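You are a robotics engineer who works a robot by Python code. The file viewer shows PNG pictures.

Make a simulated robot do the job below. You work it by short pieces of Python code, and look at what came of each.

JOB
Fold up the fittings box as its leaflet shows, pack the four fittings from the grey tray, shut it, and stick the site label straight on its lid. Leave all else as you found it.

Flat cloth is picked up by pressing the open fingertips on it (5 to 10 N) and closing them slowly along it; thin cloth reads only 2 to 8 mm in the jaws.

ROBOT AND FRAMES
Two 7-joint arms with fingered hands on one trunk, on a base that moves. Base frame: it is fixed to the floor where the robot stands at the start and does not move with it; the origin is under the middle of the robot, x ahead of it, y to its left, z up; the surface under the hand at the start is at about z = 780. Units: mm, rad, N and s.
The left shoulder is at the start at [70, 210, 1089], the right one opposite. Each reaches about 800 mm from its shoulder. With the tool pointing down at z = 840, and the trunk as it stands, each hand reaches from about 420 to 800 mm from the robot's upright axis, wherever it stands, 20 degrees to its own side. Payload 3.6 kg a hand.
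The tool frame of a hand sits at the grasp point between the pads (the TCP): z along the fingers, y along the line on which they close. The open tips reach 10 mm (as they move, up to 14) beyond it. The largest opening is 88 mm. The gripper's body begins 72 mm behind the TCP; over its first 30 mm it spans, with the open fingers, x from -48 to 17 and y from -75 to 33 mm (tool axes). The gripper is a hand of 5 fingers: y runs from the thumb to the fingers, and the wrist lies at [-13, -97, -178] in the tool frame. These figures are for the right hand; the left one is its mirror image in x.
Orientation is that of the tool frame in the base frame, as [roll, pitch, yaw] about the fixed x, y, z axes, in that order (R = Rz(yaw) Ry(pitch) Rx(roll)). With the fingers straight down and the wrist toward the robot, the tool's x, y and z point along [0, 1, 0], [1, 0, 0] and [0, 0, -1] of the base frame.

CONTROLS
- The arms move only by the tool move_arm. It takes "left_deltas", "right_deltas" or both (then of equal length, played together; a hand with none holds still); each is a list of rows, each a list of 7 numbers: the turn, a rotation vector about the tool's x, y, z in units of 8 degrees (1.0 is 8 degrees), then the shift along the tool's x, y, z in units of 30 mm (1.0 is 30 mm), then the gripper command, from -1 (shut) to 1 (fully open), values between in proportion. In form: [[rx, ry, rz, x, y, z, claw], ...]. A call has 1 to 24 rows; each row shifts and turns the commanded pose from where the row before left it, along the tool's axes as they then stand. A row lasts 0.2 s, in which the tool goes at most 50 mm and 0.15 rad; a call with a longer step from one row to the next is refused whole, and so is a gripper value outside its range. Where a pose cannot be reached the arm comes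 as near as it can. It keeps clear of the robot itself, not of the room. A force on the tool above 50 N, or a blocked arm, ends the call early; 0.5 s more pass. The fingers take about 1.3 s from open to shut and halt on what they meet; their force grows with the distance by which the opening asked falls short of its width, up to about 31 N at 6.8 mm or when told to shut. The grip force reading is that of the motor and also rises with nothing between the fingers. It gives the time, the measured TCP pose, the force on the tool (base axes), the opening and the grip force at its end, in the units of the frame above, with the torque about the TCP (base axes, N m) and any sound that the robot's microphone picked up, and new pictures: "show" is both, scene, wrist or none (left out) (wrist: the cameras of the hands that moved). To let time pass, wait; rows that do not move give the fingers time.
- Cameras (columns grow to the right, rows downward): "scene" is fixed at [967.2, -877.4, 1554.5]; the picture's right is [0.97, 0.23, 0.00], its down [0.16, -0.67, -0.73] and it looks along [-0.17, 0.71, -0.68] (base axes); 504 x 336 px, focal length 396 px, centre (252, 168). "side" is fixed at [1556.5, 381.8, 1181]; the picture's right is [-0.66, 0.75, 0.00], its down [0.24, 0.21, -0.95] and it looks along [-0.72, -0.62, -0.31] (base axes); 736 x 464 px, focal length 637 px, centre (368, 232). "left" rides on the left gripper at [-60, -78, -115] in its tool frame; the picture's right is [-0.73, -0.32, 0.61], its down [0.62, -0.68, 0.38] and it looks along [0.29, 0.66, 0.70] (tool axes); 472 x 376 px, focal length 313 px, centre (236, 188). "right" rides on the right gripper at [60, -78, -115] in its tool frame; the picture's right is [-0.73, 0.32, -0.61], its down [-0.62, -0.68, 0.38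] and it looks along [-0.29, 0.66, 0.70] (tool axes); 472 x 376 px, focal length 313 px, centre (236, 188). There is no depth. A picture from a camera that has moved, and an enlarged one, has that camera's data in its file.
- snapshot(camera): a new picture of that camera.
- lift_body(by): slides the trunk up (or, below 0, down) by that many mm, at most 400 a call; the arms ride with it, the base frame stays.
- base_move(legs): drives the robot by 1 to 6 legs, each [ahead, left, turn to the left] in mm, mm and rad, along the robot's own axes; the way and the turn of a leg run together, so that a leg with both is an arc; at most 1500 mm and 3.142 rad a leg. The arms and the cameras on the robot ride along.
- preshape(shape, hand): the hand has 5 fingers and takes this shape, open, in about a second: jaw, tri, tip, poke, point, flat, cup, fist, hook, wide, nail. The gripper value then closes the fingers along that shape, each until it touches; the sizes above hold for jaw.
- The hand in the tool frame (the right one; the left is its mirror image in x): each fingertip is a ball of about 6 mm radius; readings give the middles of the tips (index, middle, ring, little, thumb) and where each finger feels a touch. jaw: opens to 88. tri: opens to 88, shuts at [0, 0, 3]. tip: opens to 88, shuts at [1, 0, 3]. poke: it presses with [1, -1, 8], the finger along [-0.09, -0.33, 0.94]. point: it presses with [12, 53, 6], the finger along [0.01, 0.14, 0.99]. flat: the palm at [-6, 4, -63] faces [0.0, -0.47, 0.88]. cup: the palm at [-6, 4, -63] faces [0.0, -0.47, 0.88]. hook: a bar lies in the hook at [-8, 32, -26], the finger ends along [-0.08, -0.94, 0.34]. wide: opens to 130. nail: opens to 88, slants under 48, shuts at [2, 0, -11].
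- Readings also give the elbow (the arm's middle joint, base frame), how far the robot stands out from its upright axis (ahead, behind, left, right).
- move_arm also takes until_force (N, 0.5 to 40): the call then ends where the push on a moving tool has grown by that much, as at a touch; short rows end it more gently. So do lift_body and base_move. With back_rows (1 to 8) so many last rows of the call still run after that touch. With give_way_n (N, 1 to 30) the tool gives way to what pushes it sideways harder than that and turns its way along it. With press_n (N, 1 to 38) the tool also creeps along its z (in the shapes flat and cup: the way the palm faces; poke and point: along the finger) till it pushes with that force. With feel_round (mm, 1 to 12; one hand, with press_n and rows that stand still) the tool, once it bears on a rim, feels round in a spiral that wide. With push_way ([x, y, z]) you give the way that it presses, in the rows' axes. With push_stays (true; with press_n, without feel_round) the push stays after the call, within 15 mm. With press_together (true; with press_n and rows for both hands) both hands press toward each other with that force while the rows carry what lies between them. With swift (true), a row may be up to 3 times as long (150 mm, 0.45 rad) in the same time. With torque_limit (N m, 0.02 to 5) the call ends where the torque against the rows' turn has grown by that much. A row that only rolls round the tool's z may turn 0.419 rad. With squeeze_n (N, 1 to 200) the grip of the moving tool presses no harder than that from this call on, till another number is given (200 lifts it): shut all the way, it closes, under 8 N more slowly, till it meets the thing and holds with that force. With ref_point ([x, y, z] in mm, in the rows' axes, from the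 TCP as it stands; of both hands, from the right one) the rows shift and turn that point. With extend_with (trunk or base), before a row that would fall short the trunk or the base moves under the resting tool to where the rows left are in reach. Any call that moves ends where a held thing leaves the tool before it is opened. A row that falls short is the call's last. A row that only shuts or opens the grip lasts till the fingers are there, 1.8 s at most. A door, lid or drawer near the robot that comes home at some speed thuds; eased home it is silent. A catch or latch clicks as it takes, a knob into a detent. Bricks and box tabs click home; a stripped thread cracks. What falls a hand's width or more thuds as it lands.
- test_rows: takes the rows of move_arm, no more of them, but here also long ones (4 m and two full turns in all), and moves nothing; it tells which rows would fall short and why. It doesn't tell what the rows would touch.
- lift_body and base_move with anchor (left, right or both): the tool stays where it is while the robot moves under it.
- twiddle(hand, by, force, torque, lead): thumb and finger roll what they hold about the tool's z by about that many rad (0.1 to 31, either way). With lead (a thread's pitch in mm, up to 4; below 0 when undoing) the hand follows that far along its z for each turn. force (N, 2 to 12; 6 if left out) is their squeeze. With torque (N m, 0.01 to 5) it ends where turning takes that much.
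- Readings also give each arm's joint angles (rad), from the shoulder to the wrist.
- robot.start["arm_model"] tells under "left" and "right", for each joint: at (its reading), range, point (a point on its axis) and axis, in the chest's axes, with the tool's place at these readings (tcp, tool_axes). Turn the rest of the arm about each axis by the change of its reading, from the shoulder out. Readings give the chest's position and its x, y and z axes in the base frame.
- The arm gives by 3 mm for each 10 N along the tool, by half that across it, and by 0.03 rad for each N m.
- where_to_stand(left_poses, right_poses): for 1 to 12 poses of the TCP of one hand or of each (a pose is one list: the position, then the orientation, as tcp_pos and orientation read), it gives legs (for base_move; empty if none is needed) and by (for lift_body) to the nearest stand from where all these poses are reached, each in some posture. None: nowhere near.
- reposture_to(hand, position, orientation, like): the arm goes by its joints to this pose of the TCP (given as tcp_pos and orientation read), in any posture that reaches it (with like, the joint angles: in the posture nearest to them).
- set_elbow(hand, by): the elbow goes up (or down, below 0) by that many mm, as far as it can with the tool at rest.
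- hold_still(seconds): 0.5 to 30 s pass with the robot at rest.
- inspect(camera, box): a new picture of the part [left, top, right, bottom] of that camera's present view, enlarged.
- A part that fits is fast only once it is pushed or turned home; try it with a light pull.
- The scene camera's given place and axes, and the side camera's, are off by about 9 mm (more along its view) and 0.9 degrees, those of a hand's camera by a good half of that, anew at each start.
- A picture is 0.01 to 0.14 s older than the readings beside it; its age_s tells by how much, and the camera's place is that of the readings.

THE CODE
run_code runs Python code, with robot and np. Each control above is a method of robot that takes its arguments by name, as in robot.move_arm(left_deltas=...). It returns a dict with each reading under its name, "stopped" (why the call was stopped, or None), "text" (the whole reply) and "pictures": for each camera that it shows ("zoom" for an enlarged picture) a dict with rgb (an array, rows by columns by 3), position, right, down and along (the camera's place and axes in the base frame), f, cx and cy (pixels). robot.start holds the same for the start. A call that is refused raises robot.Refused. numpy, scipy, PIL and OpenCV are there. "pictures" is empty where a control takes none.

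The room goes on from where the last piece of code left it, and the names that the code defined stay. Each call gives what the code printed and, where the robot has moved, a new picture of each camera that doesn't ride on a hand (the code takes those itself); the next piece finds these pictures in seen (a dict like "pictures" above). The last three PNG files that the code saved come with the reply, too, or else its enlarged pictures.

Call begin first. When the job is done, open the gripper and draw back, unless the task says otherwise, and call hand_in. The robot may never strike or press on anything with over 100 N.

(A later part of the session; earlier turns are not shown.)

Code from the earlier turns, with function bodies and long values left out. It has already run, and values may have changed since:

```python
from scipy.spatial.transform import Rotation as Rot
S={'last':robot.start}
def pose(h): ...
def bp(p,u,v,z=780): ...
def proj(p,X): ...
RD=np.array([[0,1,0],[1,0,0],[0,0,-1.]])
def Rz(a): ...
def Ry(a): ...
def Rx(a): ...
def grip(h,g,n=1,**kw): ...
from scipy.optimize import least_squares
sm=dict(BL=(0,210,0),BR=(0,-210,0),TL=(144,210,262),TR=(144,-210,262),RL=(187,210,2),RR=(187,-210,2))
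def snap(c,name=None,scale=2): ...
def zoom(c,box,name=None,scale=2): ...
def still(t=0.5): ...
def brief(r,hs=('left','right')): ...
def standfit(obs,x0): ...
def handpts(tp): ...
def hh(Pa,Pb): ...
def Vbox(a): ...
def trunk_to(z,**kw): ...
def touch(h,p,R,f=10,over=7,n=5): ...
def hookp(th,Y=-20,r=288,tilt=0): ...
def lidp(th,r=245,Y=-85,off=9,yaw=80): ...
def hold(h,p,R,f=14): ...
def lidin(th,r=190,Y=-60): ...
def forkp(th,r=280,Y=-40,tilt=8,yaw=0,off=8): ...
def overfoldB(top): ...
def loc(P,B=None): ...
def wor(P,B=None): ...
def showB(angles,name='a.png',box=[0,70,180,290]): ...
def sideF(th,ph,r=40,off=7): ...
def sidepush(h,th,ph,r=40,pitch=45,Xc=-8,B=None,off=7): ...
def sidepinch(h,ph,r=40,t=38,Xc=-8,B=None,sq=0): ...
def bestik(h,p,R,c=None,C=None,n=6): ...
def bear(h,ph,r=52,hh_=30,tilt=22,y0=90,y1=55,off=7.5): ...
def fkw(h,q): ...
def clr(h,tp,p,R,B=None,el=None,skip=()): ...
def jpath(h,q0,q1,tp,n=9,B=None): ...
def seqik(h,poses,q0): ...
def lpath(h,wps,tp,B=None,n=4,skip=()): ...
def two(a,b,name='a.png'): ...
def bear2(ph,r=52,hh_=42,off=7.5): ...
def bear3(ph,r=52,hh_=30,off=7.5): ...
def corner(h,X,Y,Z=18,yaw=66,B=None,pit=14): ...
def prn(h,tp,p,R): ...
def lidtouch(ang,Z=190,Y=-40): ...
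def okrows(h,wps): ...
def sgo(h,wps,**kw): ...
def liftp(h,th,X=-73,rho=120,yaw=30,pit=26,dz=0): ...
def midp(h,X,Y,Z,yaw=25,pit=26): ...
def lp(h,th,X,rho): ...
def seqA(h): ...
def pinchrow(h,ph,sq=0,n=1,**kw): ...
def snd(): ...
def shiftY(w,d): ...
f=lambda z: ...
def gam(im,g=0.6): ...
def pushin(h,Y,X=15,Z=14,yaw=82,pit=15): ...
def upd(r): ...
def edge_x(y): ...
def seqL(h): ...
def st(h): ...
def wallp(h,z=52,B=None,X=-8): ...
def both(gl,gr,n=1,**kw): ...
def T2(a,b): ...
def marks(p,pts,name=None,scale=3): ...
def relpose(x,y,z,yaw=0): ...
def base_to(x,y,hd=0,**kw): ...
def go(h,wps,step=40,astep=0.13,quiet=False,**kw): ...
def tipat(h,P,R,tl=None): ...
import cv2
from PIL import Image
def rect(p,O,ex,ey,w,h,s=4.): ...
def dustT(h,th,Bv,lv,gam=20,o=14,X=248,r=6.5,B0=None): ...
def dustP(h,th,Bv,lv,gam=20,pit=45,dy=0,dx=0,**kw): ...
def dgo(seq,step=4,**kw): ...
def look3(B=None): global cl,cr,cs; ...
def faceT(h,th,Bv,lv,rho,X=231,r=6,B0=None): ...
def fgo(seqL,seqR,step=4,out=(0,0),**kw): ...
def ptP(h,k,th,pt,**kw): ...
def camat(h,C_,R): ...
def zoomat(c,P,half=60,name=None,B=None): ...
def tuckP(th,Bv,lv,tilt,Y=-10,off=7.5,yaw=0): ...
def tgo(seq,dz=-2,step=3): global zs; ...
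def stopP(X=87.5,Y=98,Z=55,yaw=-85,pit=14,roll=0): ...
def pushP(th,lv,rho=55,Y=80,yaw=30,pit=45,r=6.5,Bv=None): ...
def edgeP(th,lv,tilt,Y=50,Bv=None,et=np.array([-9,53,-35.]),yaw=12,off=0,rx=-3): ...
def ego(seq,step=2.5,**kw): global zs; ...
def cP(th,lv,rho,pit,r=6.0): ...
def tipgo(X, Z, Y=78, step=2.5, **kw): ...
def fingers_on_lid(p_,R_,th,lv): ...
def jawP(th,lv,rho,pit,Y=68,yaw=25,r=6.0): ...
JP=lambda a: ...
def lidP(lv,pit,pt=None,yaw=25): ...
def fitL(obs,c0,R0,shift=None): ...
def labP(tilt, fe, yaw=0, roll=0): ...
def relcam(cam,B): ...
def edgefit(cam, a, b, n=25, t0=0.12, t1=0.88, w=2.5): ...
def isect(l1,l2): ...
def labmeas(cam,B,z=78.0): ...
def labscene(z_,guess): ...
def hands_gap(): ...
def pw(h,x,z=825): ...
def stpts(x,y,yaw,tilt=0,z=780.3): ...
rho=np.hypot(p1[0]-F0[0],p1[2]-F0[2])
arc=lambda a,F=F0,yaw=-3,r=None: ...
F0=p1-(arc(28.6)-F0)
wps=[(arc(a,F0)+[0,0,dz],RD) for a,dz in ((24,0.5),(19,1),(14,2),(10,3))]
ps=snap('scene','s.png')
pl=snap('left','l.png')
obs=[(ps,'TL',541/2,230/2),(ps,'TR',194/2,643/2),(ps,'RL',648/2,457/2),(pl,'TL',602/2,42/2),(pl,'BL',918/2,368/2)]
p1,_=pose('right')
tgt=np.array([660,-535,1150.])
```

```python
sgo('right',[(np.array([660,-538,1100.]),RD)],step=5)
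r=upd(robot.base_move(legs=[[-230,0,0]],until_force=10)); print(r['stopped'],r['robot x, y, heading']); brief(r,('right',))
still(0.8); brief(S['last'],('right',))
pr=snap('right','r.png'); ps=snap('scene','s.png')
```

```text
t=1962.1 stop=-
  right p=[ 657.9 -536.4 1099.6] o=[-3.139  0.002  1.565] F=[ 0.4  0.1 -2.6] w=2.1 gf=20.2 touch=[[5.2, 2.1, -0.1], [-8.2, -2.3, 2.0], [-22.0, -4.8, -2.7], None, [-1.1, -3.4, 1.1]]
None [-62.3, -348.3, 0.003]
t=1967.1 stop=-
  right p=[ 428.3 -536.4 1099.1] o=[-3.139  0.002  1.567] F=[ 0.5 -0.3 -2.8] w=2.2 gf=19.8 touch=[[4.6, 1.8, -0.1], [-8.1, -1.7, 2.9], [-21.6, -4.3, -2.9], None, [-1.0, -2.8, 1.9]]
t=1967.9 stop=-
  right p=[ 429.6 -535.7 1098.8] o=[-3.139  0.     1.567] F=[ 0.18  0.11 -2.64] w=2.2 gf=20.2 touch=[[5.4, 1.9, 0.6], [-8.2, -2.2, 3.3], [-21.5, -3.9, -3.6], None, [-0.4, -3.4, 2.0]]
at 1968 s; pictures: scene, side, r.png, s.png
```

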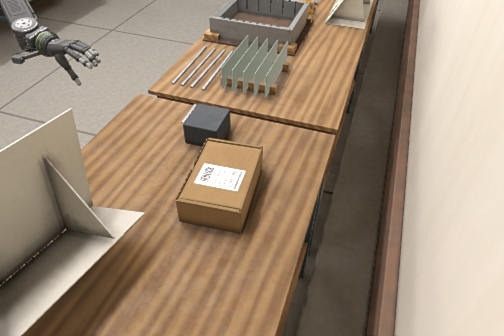

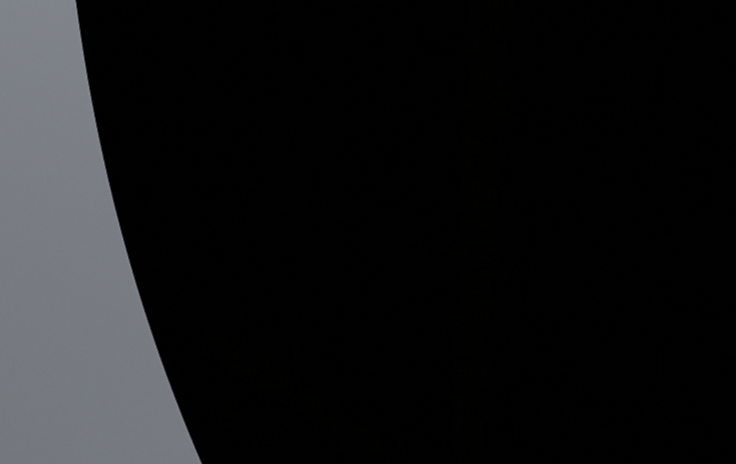

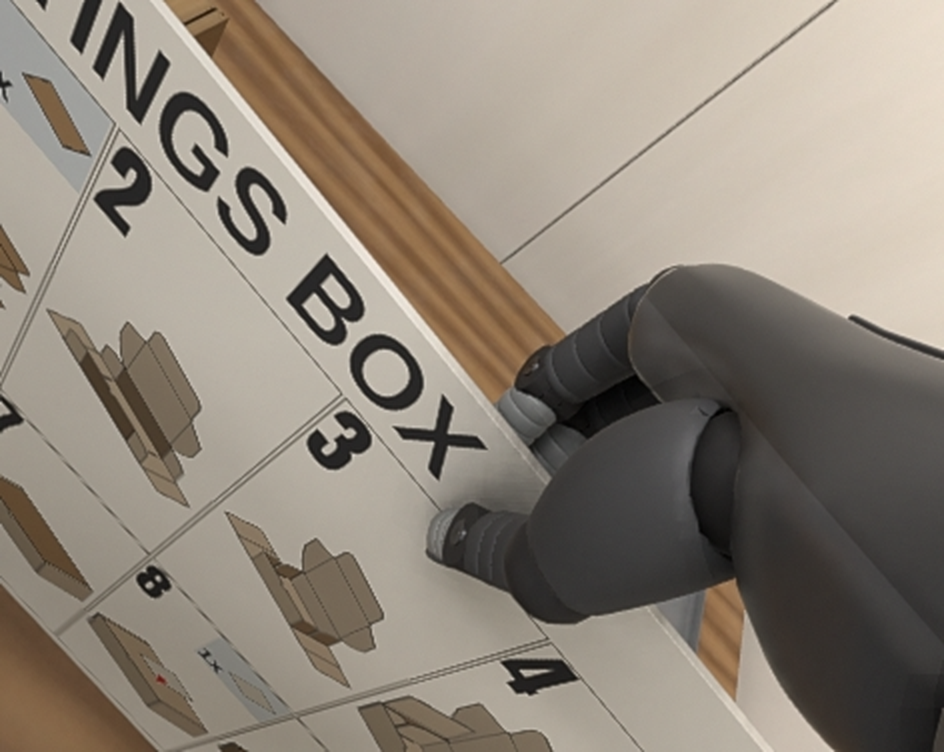

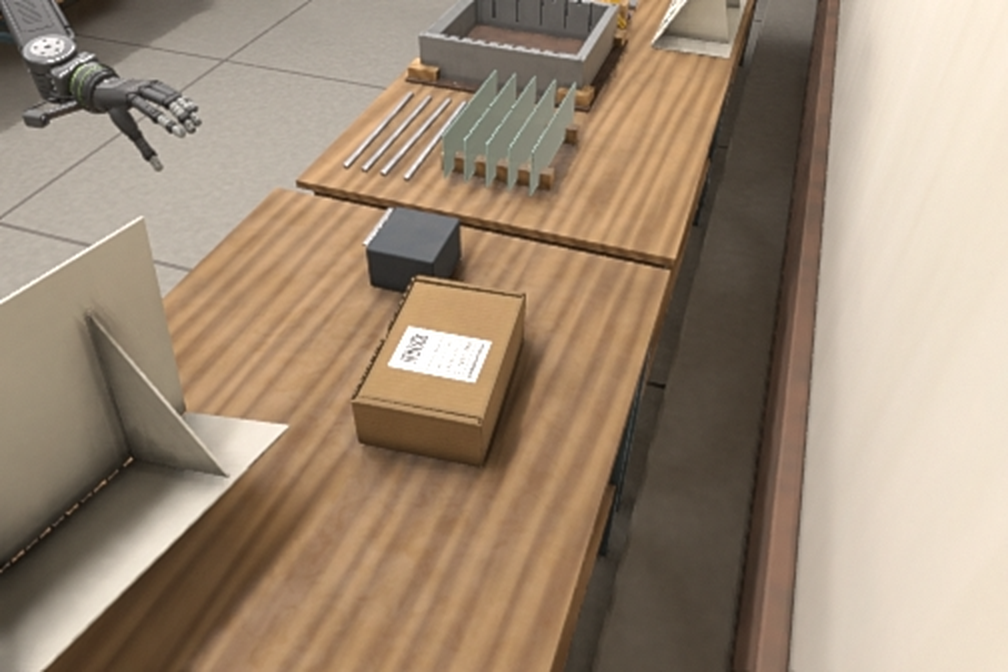

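```python
r=upd(robot.base_move(legs=[[-30,212,0]],until_force=10)); print(r['stopped'],r['robot x, y, heading']); brief(r,('right',))
still(1.0); brief(S['last'],('right',))
pr=snap('right','r.png'); ps=snap('scene','s.png')
st=robot.start['pictures']['scene']['rgb']; Image.fromarray(cv2.resize(st,None,fx=2,fy=2,interpolation=cv2.INTER_CUBIC)).save('start.png')
```

```text
None [-90.7, -136.7, -0.001]
t=1972.9 stop=-
  right p=[ 400.2 -321.  1099.3] o=[-3.139  0.002  1.567] F=[ 0.6 -0.2 -3. ] w=2.2 gf=20.2 touch=[[4.2, 2.6, -0.2], [-9.1, -2.1, 3.6], [-22.3, -4.5, -3.4], None, [-1.0, -3.5, 2.0]]
t=1973.9 stop=-
  right p=[ 399.  -320.9 1099.6] o=[-3.139  0.     1.567] F=[-0.01  0.08 -2.58] w=2.2 gf=20.1 touch=[[5.0, 2.0, -0.4], [-9.0, -2.5, 2.2], [-21.5, -4.5, -2.9], None, [-1.2, -3.4, 2.4]]
at 1974 s; pictures: scene, side, r.png, s.png, start.png
```

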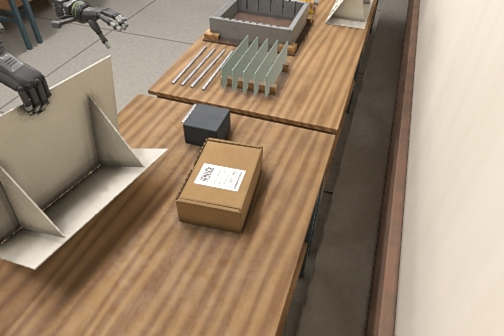

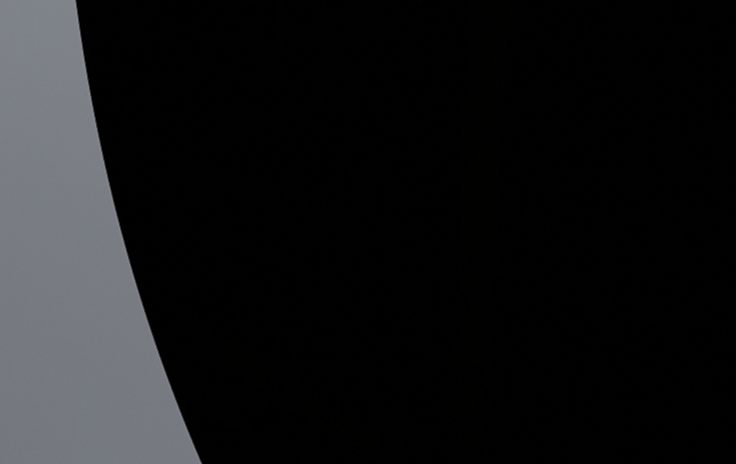

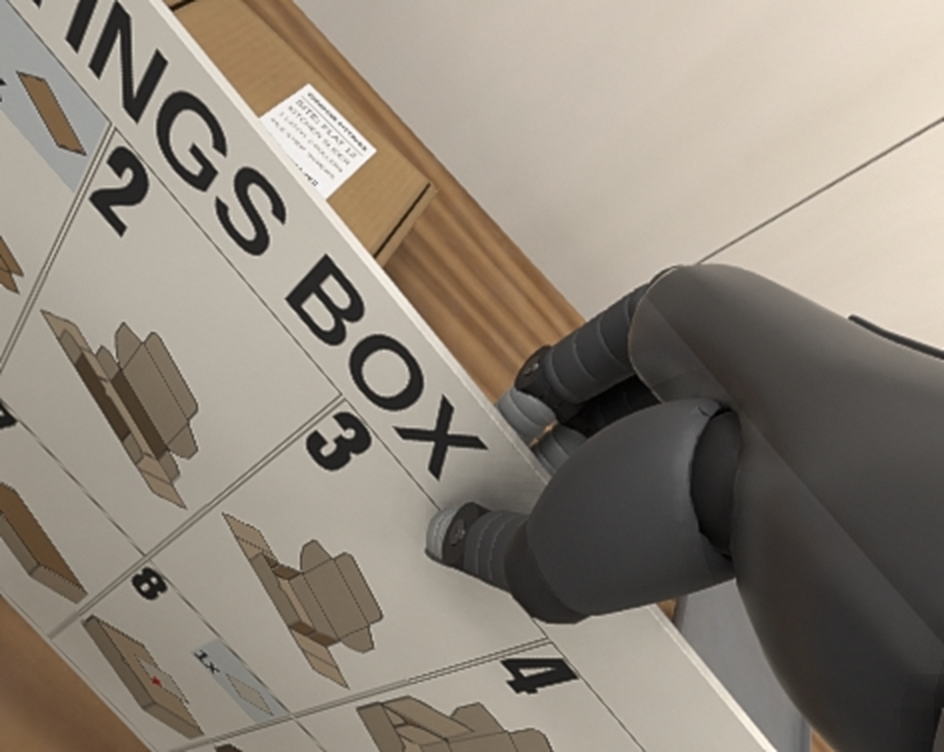

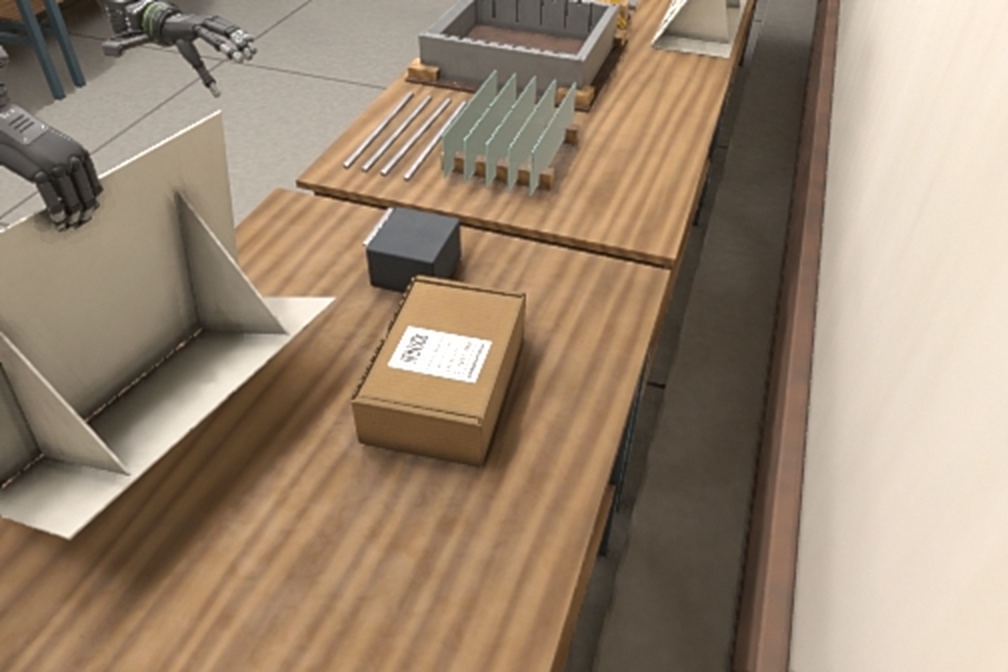

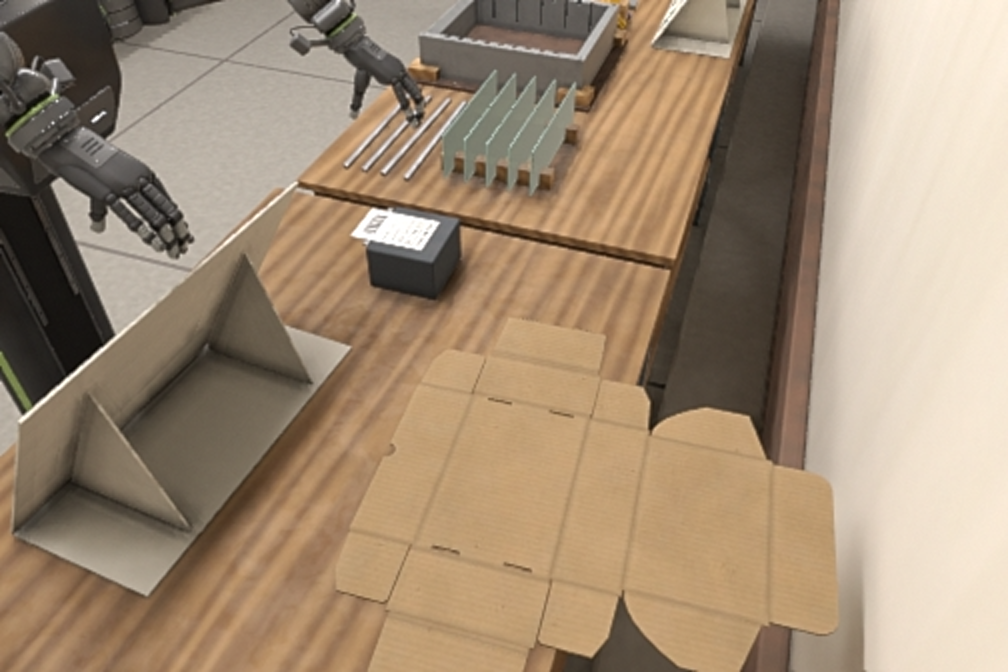

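```python
o0=[(ps,k,u/2,v/2) for k,u,v in (('TL',297,182),('TR',19,421),('BR',13,534),('RR',147,596),('RL',351,346))]
x_start=standfit(o0,np.array([357,-317,780,0,0,-0.17]))
o1=[(ps,k,u/2,v/2) for k,u,v in (('TL',220,111),('RL',335,298),('RR',69,539),('BL',239,298))]
pt,_=pose('right')
def fit2(obs,x0,G=None):
    def f(x):
        R=Rot.from_euler('xyz',x[3:]).as_matrix()
        e=[proj(p,R@np.array(sm[k])+x[:3])-np.array([u,v]) for p,k,u,v in obs]
        if G is not None: e.append((R@np.array(sm['G'])+x[:3]-G)*0.1)
        return np.concatenate(e)
    s=least_squares(f,x0,x_scale=[100,100,100,1,1,1]); x=s.x; R=Rot.from_euler('xyz',x[3:]).as_matrix()
    print(x[:3].round(1),np.degrees(x[3:]).round(1),s.fun.round(1)); print({k:(R@np.array(sm[k])+x[:3]).round(0) for k in sm}); return x
x_now=fit2(o1,np.array([360,-317,825,0,-0.35,-0.22]),pt)
```

```text
[ 366.462 -313.219  787.384] [-0.4    0.779 -9.512] [ 0.158 -0.331  0.166  0.129  0.254  0.509 -0.56  -0.436 -0.032  0.114]
BL [ 401.144 -106.108  785.92 ]; BR [ 331.78  -520.331  788.849]; TL [ 546.967 -128.688 1045.931]; TR [ 477.603 -542.911 1048.86 ]; RL [ 585.585 -136.998  785.377]; RR [ 516.221 -551.22   788.306]; G [ 501.131 -334.079 1026.548]; 
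[ 364.2 -323.3  833.5] [ -2.1 -20.4 -13.1] [-0.1  0.4 -0.5 -0.1  0.  -0.2  0.4 -0.1  0.7 -0.3  0.6]
{'BL': array([ 414., -120.,  826.]), 'BR': array([ 314., -527.,  841.]), 'TL': array([ 459., -120., 1122.]), 'TR': array([ 359., -528., 1136.]), 'RL': array([ 585., -159.,  893.]), 'RR': array([ 484., -567.,  908.]), 'G': array([ 406., -324., 1106.])}
at 1974 s; pictures: none, as the robot has not moved
```

```python
Rs=Rz(3.5)@Rx(1.7)@RD
pt,_=pose('right'); pa=pt+[2,4.5,-28]
sgo('right',[(pa,Rs)],step=4)
still(0.8); brief(S['last'],('right',))
r=go('right',[(pa+[0,0,-19],Rs)],step=1.5,until_force=1.5)
still(0.8); brief(S['last'],('right',))
ps=snap('scene','s.png')
```

```text
t=1975.9 stop=-
  right p=[ 399.8 -317.2 1071.8] o=[-3.14  -0.031  1.635] F=[-0.5 -0.4 -3.7] w=2.2 gf=20.1 touch=[[5.0, 1.6, -0.2], [-8.8, -2.1, 3.3], [-21.7, -3.5, -2.3], None, [-0.5, -3.0, 2.4]]
t=1976.7 stop=-
  right p=[ 399.9 -317.3 1071.4] o=[-3.14  -0.031  1.635] F=[ 0.35  0.06 -2.65] w=2.2 gf=19.6 touch=[[4.9, 1.6, 0.6], [-8.9, -2.2, 3.2], [-20.9, -3.6, -3.5], None, [-0.5, -3.0, 2.6]]
t=1980.0 stop=stopped in row 13 (right hand): the force on the tool changed by as much as was asked; the commanded pose now 
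  right p=[ 404.3 -316.  1055. ] o=[ 3.14  -0.026  1.628] F=[ 0.2 -0.2 -1.3] w=2.2 gf=20.1 touch=[[5.6, 2.8, 0.2], [-8.6, -2.2, 2.8], [-22.2, -4.2, -3.1], None, [-0.9, -2.7, 2.0]]
t=1980.8 stop=-
  right p=[ 401.9 -316.1 1055.4] o=[ 3.14  -0.026  1.626] F=[ 0.11  0.05 -2.55] w=2.2 gf=20.0 touch=[[5.5, 1.9, 0.9], [-8.8, -1.5, 3.0], [-21.6, -3.6, -3.1], None, [-1.6, -3.4, 2.6]]
at 1981 s; pictures: scene, side, s.png
```

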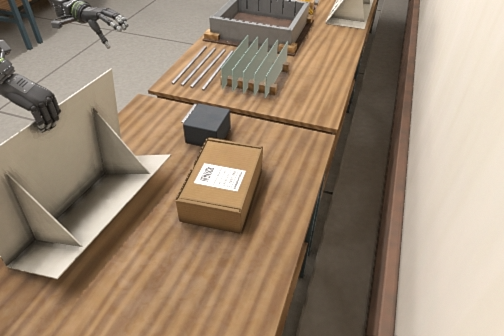

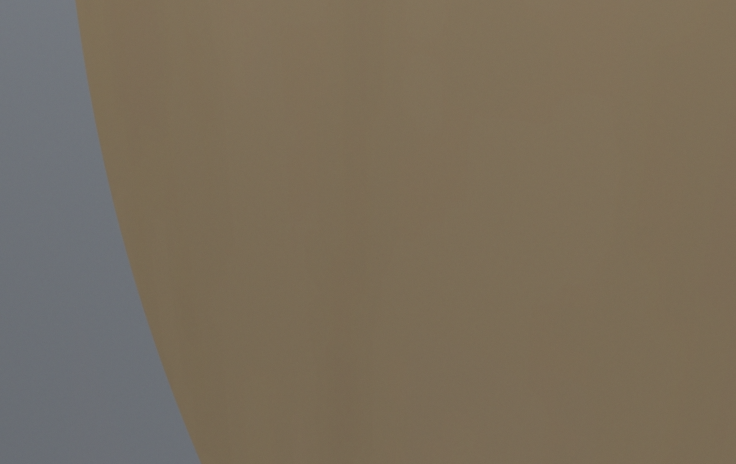

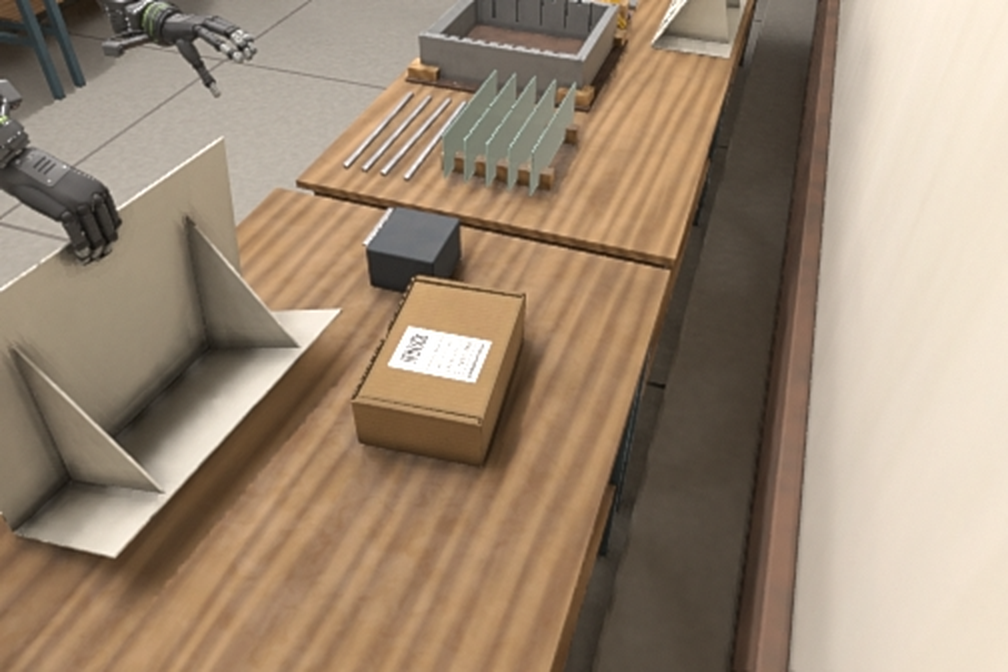

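```python
pt,_=pose('right')
rho=276.0; a0=8.4
Fs=np.array([pt[0],pt[1],0])-Rz(-9.6)@np.array([rho*np.sin(np.radians(a0)),0,0]); Fs[2]=780.3; print(Fs.round(1))
A=lambda a: arc(a,Fs,-9.6,rho)
print([A(a).round(1) for a in (8.4,14,20,28.6)])
r=go('right',[(A(8.4),Rs)],step=1.5,squeeze_n=12)
still(0.6); brief(S['last'],('right',))
r=go('right',[(A(a),Rs) for a in (11,14,17,20)],step=4,squeeze_n=10)
still(0.6); brief(S['last'],('right',))
ps=snap('scene','s.png')
```

```text
[ 362.1 -309.4  780.3]
[array([ 401.9, -316.1, 1053.3]), array([ 428. , -320.5, 1048.1]), array([ 455.2, -325.1, 1039.7]), array([ 492.4, -331.4, 1022.6])]
t=1981.7 stop=-
  right p=[ 402.8 -318.  1055.8] o=[-3.14  -0.029  1.634] F=[ 0.9 -1.3  1.4] w=3.4 gf=12.7 touch=[[6.2, 2.0, 0.0], [-7.6, -0.7, 2.1], [-21.0, -3.4, -3.4], None, [-1.5, -2.2, 3.1]]
t=1982.3 stop=-
  right p=[ 402.8 -317.7 1055.8] o=[-3.14  -0.029  1.634] F=[ 0.51 -1.34  1.19] w=3.7 gf=12.7 touch=[[5.0, 2.4, 0.9], [-7.1, -0.8, 3.6], [-22.6, -4.8, -2.7], None, [-0.8, -2.5, 1.7]]
t=1985.8 stop=-
  right p=[ 455.3 -324.  1039.1] o=[-3.14  -0.029  1.634] F=[ 1.3 -2.8  4.2] w=4.6 gf=10.3 touch=[[6.4, 4.8, 0.7], [-7.8, -0.1, 2.0], [-22.5, -2.0, -3.4], None, [-1.6, -1.7, 3.0]]
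t=1986.4 stop=-
  right p=[ 455.3 -324.  1039.1] o=[ 3.141 -0.029  1.634] F=[ 1.64 -2.32  4.65] w=4.6 gf=9.9 touch=[[6.4, 4.0, 0.8], [-8.0, 0.1, 2.4], [-22.5, -1.9, -2.8], None, [-1.2, -2.4, 3.1]]
at 1986 s; pictures: scene, side, s.png
```

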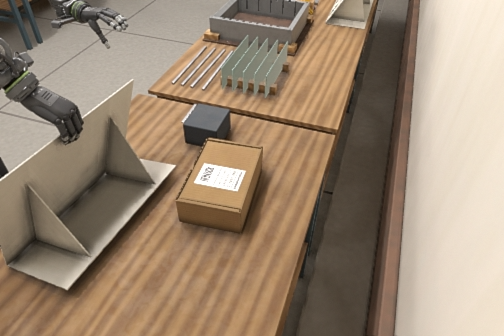

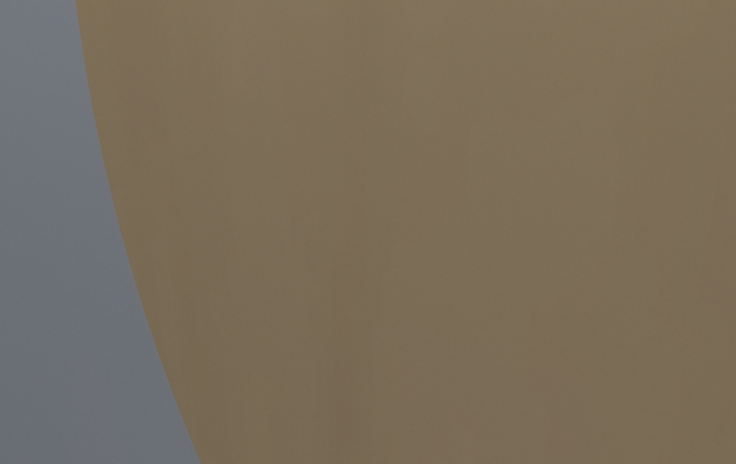

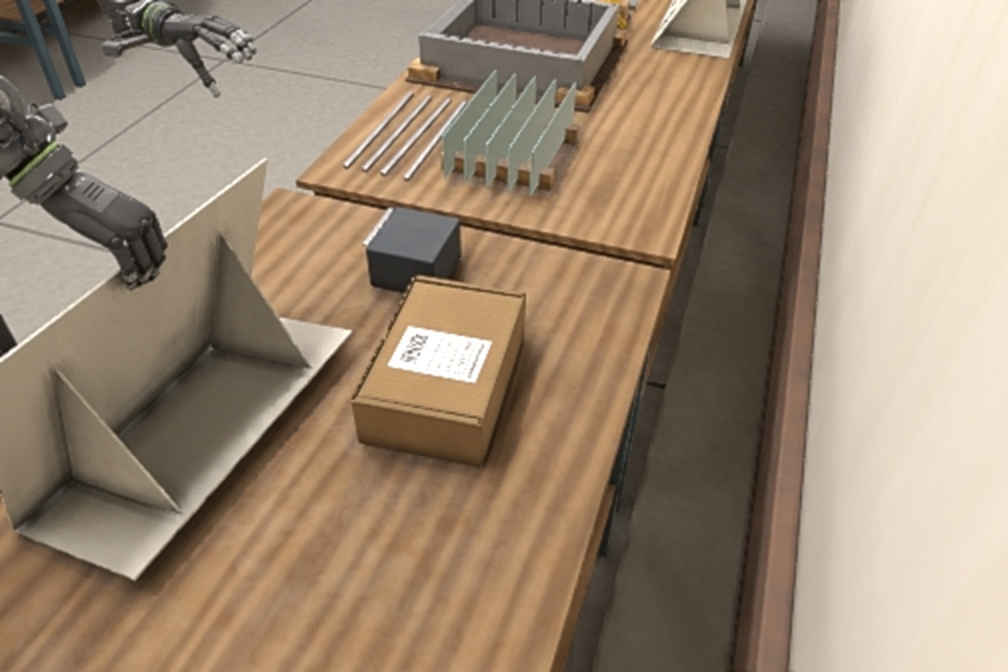

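```python
rho=277.3
r=go('right',[(A(a),Rs) for a in (22,24,26,28,29)],step=3)
still(0.6); brief(S['last'],('right',))
ps=snap('scene','s.png')
```

```text
t=1990.4 stop=-
  right p=[ 493.9 -330.  1022.3] o=[-3.141 -0.03   1.626] F=[ 1.  -1.4  2. ] w=4.8 gf=9.4 touch=[[8.5, 17.0, -22.7], [-8.2, 0.0, 0.9], [-22.4, -2.3, -2.4], None, [0.2, -2.9, 2.7]]
t=1991.0 stop=-
  right p=[ 493.9 -330.  1022.3] o=[-3.141 -0.03   1.626] F=[ 0.92 -0.77  2.52] w=5.0 gf=10.1 touch=[[7.7, 16.6, -23.6], [-8.6, 0.2, 1.2], [-21.6, -1.8, -2.2], None, [0.9, -3.6, 3.0]]
at 1991 s; pictures: scene, side, s.png
```

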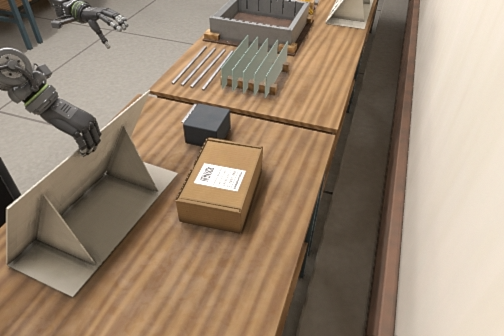

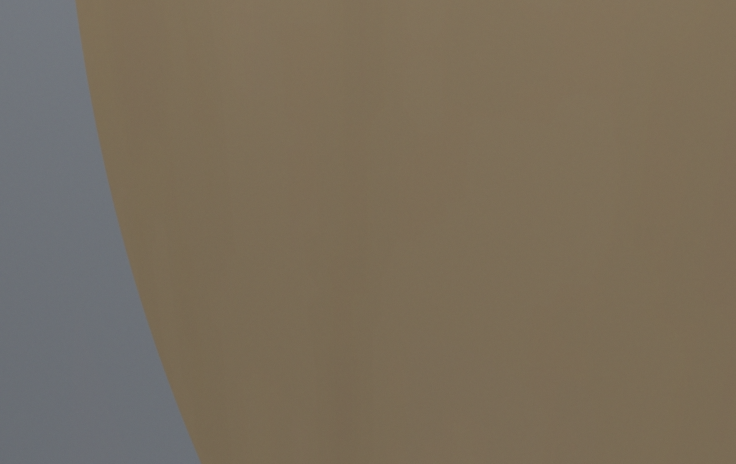

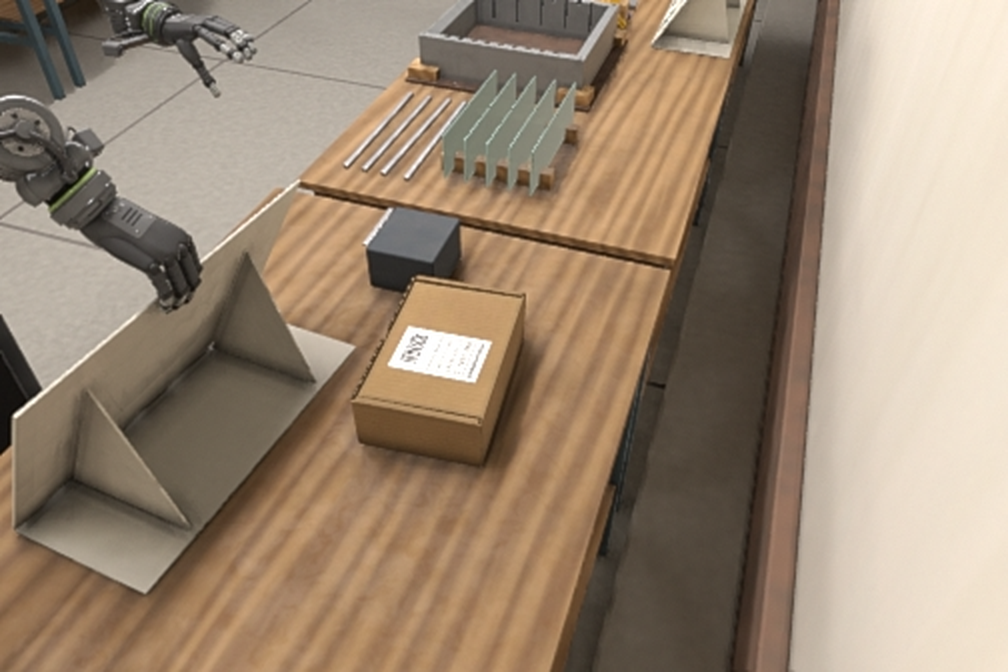

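```python
for g in (-0.8,-0.6,-0.3): grip('right',g,2)
grip('right',1,1); brief(S['last'],('right',))
pt,Rt=pose('right')
r=go('right',[(pt+[0,0,90],Rt)],step=10,until_force=3)
ps=snap('scene','s.png')
a=robot.start['pictures']['scene']['rgb'].astype(float); b=ps['rgb'].astype(float)
Image.fromarray(cv2.resize(((a+b)/2).astype(np.uint8),None,fx=2,fy=2,interpolation=cv2.INTER_CUBIC)).save('blend.png')
```

```text
t=1996.2 stop=-
  right p=[ 494.  -329.8 1022.4] o=[-3.132 -0.027  1.627] F=[ 0.04  0.17 -0.02] w=88.0 gf=0.0
t=2000.3 stop=-
  right p=[ 492.5 -331.8 1110.2] o=[-3.141 -0.029  1.627] F=[-0.4 -0.1  0.6] w=87.8 gf=0.1
at 2000 s; pictures: scene, side, s.png, blend.png
```

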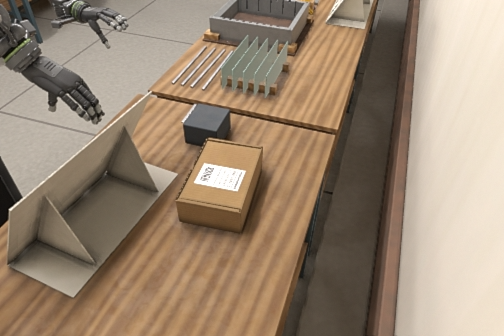

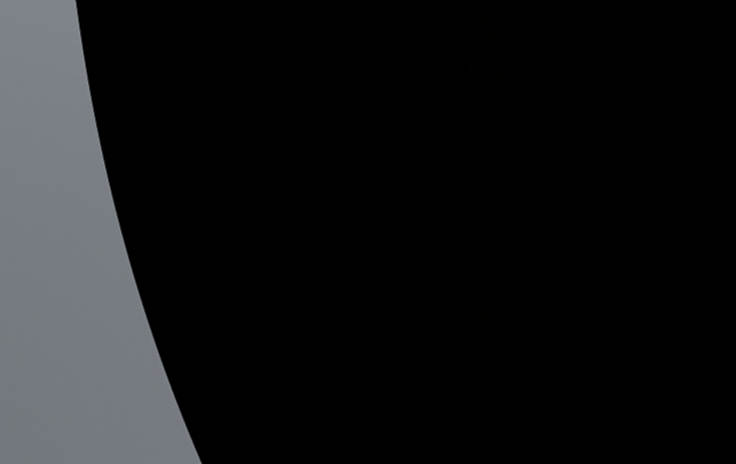

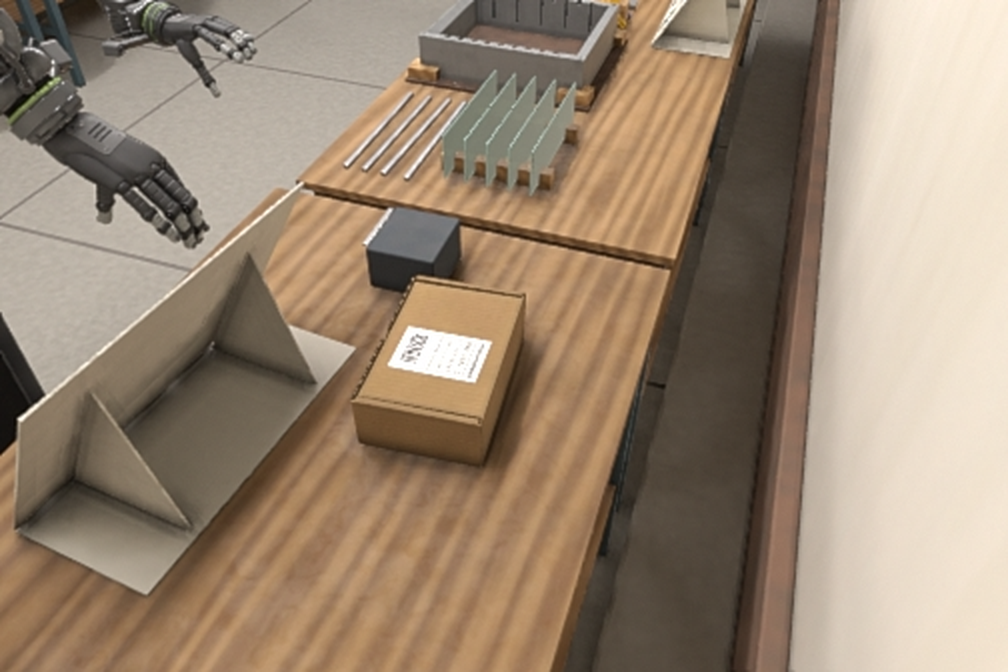

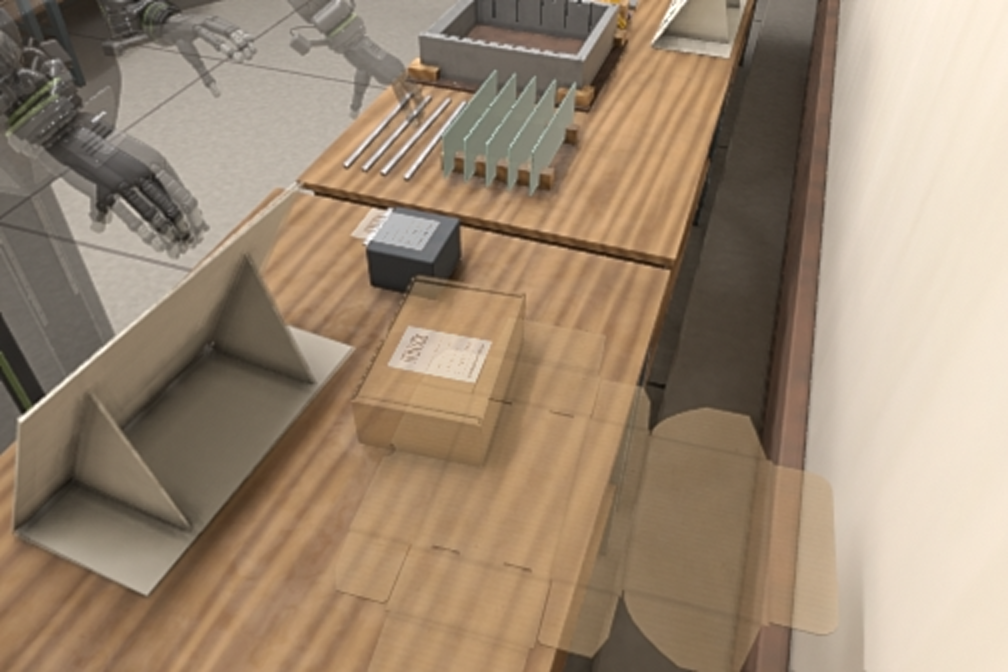

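```python
trunk_to(1330)
pt,Rt=pose('right'); print(pt)
z=zoom('scene',[160,125,290,240],'zbox.png')
w=[(np.array([430,-600,1170.]),Rz(-10)@Ry(20)@RD)]
ok,t=okrows('right',w); print(t[:200])
if not ok:
    w=[(np.array([430,-600,1170.]),RD)]
sgo('right',w,step=25)
pr=snap('right','r.png'); print(S['last']['right_elbow'])
```

```text
trunk None [-87.5, -135.3, 1331.2]
[ 494.  -329.7 1184.1]
every row is in reach
right fingertips at the last pose, as now bent (base frame): [[476.0, -604.0, 1151.0], [473.0, -619.0, 1150.0], [473.0, -632.0, 1152.0], [472.0, -645.0, 1168.0], [383.0, -593.0, 
t=2004.9 stop=-
  right p=[ 430.4 -601.6 1170.9] o=[-2.792 -0.005  1.407] F=[ 0.   0.2 -0.6] w=87.8 gf=0.1
[106.5, -626.2, 1368.2]
at 2005 s; pictures: scene, side, zbox.png, r.png
```

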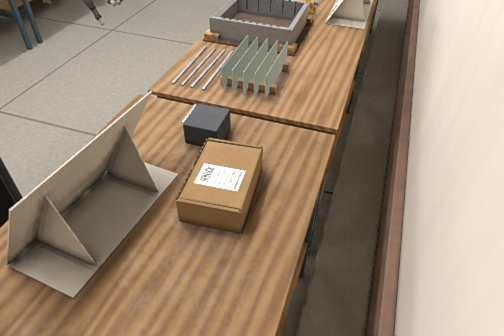

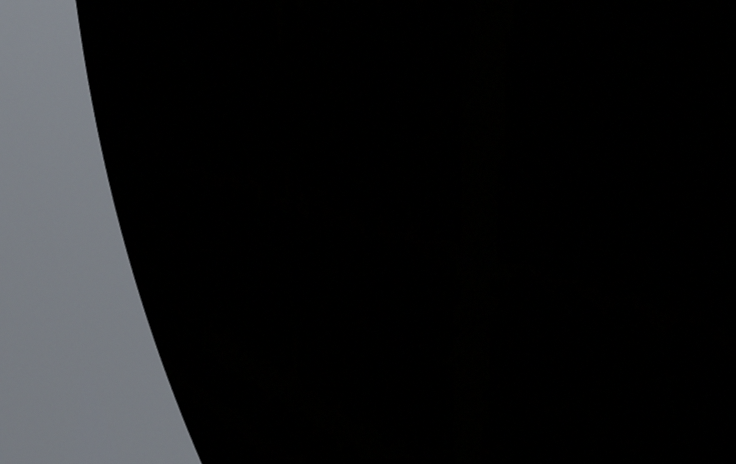

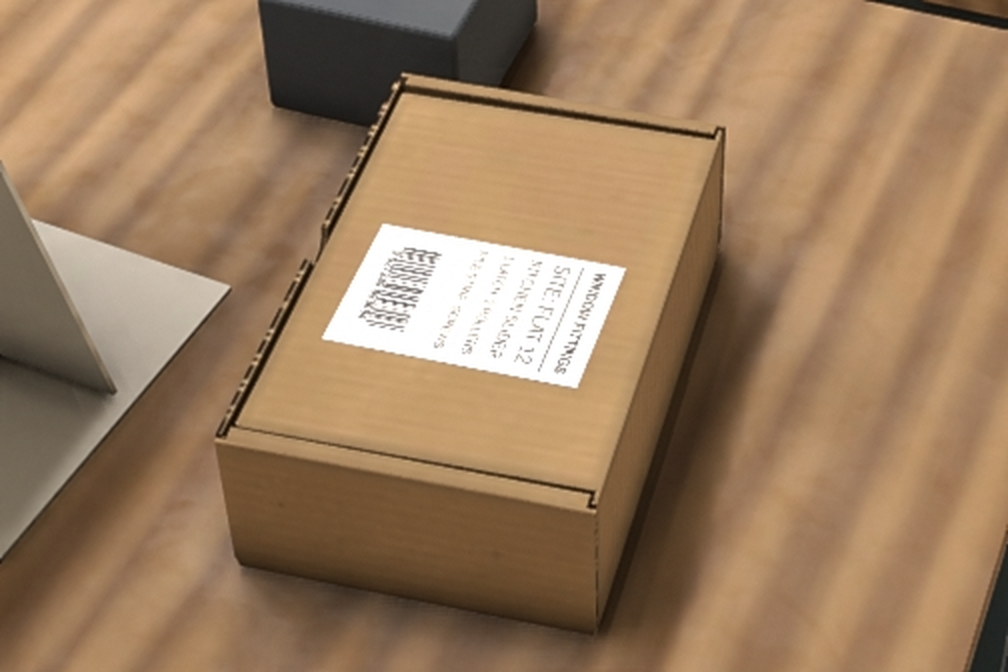

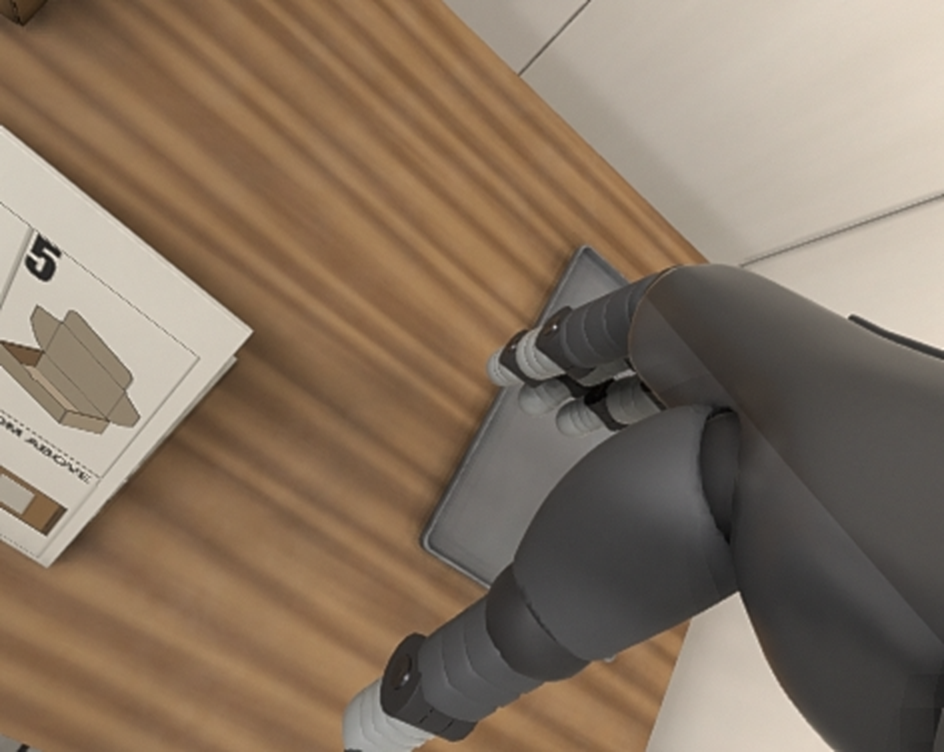

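```python
w=[(np.array([400,-720,1170.]),Rz(-40)@Ry(10)@RD)]
ok,t=okrows('right',w); print(t[:200])
if ok: sgo('right',w,step=25)
pr=snap('right','r.png')
print([bp(pr,*proj(pr,np.array([430,-765,790.])),790).round()],(proj(pr,np.array([430,-765,790.]))*2).round(),(proj(pr,np.array([800,-765,790.]))*2).round())
sgo('right',[(np.array([400,-420,1170.]),Ry(-20)@RD)],step=25)
base_to(-300,-137)
both(1,1,1)
still(2.0); brief(S['last'])
z=zoom('scene',[0,80,330,300],'z.png')
```

```text
every row is in reach
right fingertips at the last pose, as now bent (base frame): [[439.0, -748.0, 1158.0], [430.0, -759.0, 1157.0], [422.0, -770.0, 1160.0], [413.0, -779.0, 1176.0], [361.0, -688.0, 
t=2007.1 stop=-
  right p=[ 399.1 -719.  1170. ] o=[-2.969  0.001  0.863] F=[-0.7 -0.2  0.2] w=87.8 gf=0.1
[array([ 430., -765.,  790.])] [245. 507.] [217.  92.]
t=2010.4 stop=-
  right p=[ 399.9 -421.9 1167.5] o=[ 2.793 -0.003  1.574] F=[0.1 0.2 0.3] w=87.8 gf=0.0
base None [-303.6, -139.9, 0.006]
t=2015.3 stop=-
  left p=[ 108.9  121.7 1114.8] o=[2.354 0.003 1.318] F=[-0.07 -0.07  0.13] w=88.1 gf=0.0
  right p=[ 190.  -422.5 1166. ] o=[ 2.793 -0.003  1.575] F=[-0.02  0.11 -0.08] w=87.8 gf=0.3
at 2015 s; pictures: scene, side, r.png, z.png
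```

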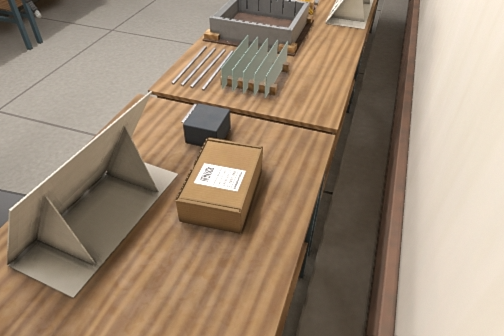

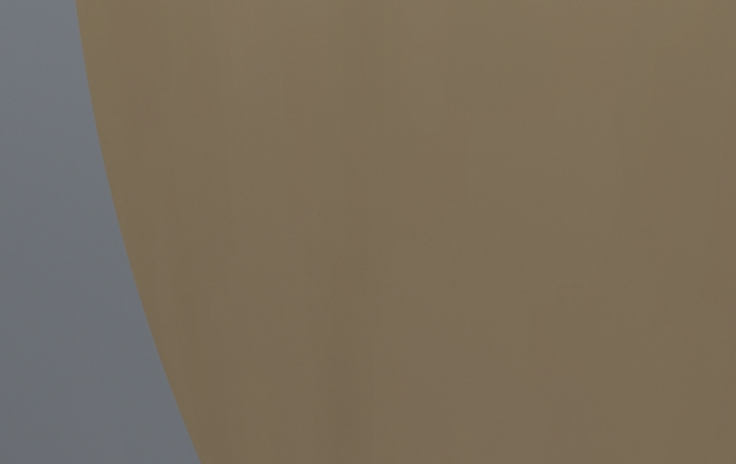

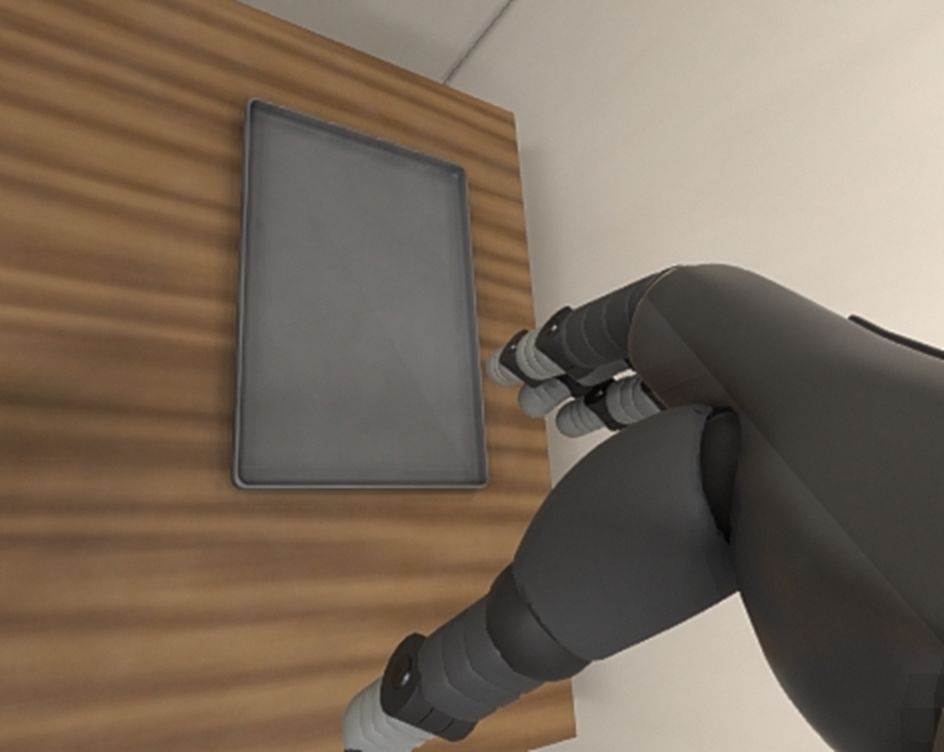

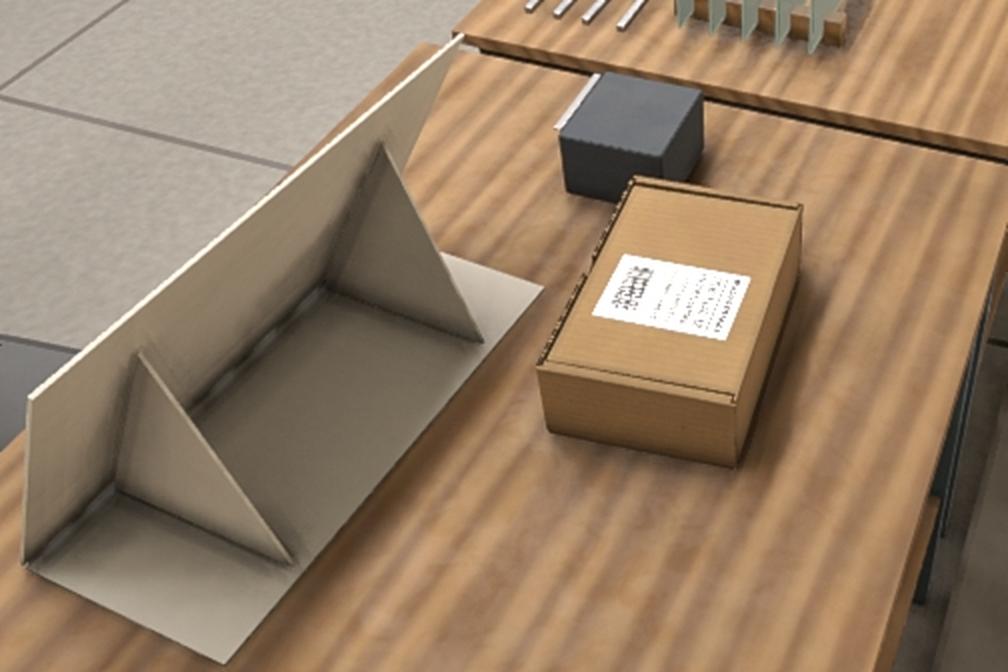

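Request:
hand_in()

```text
Handed in.
```

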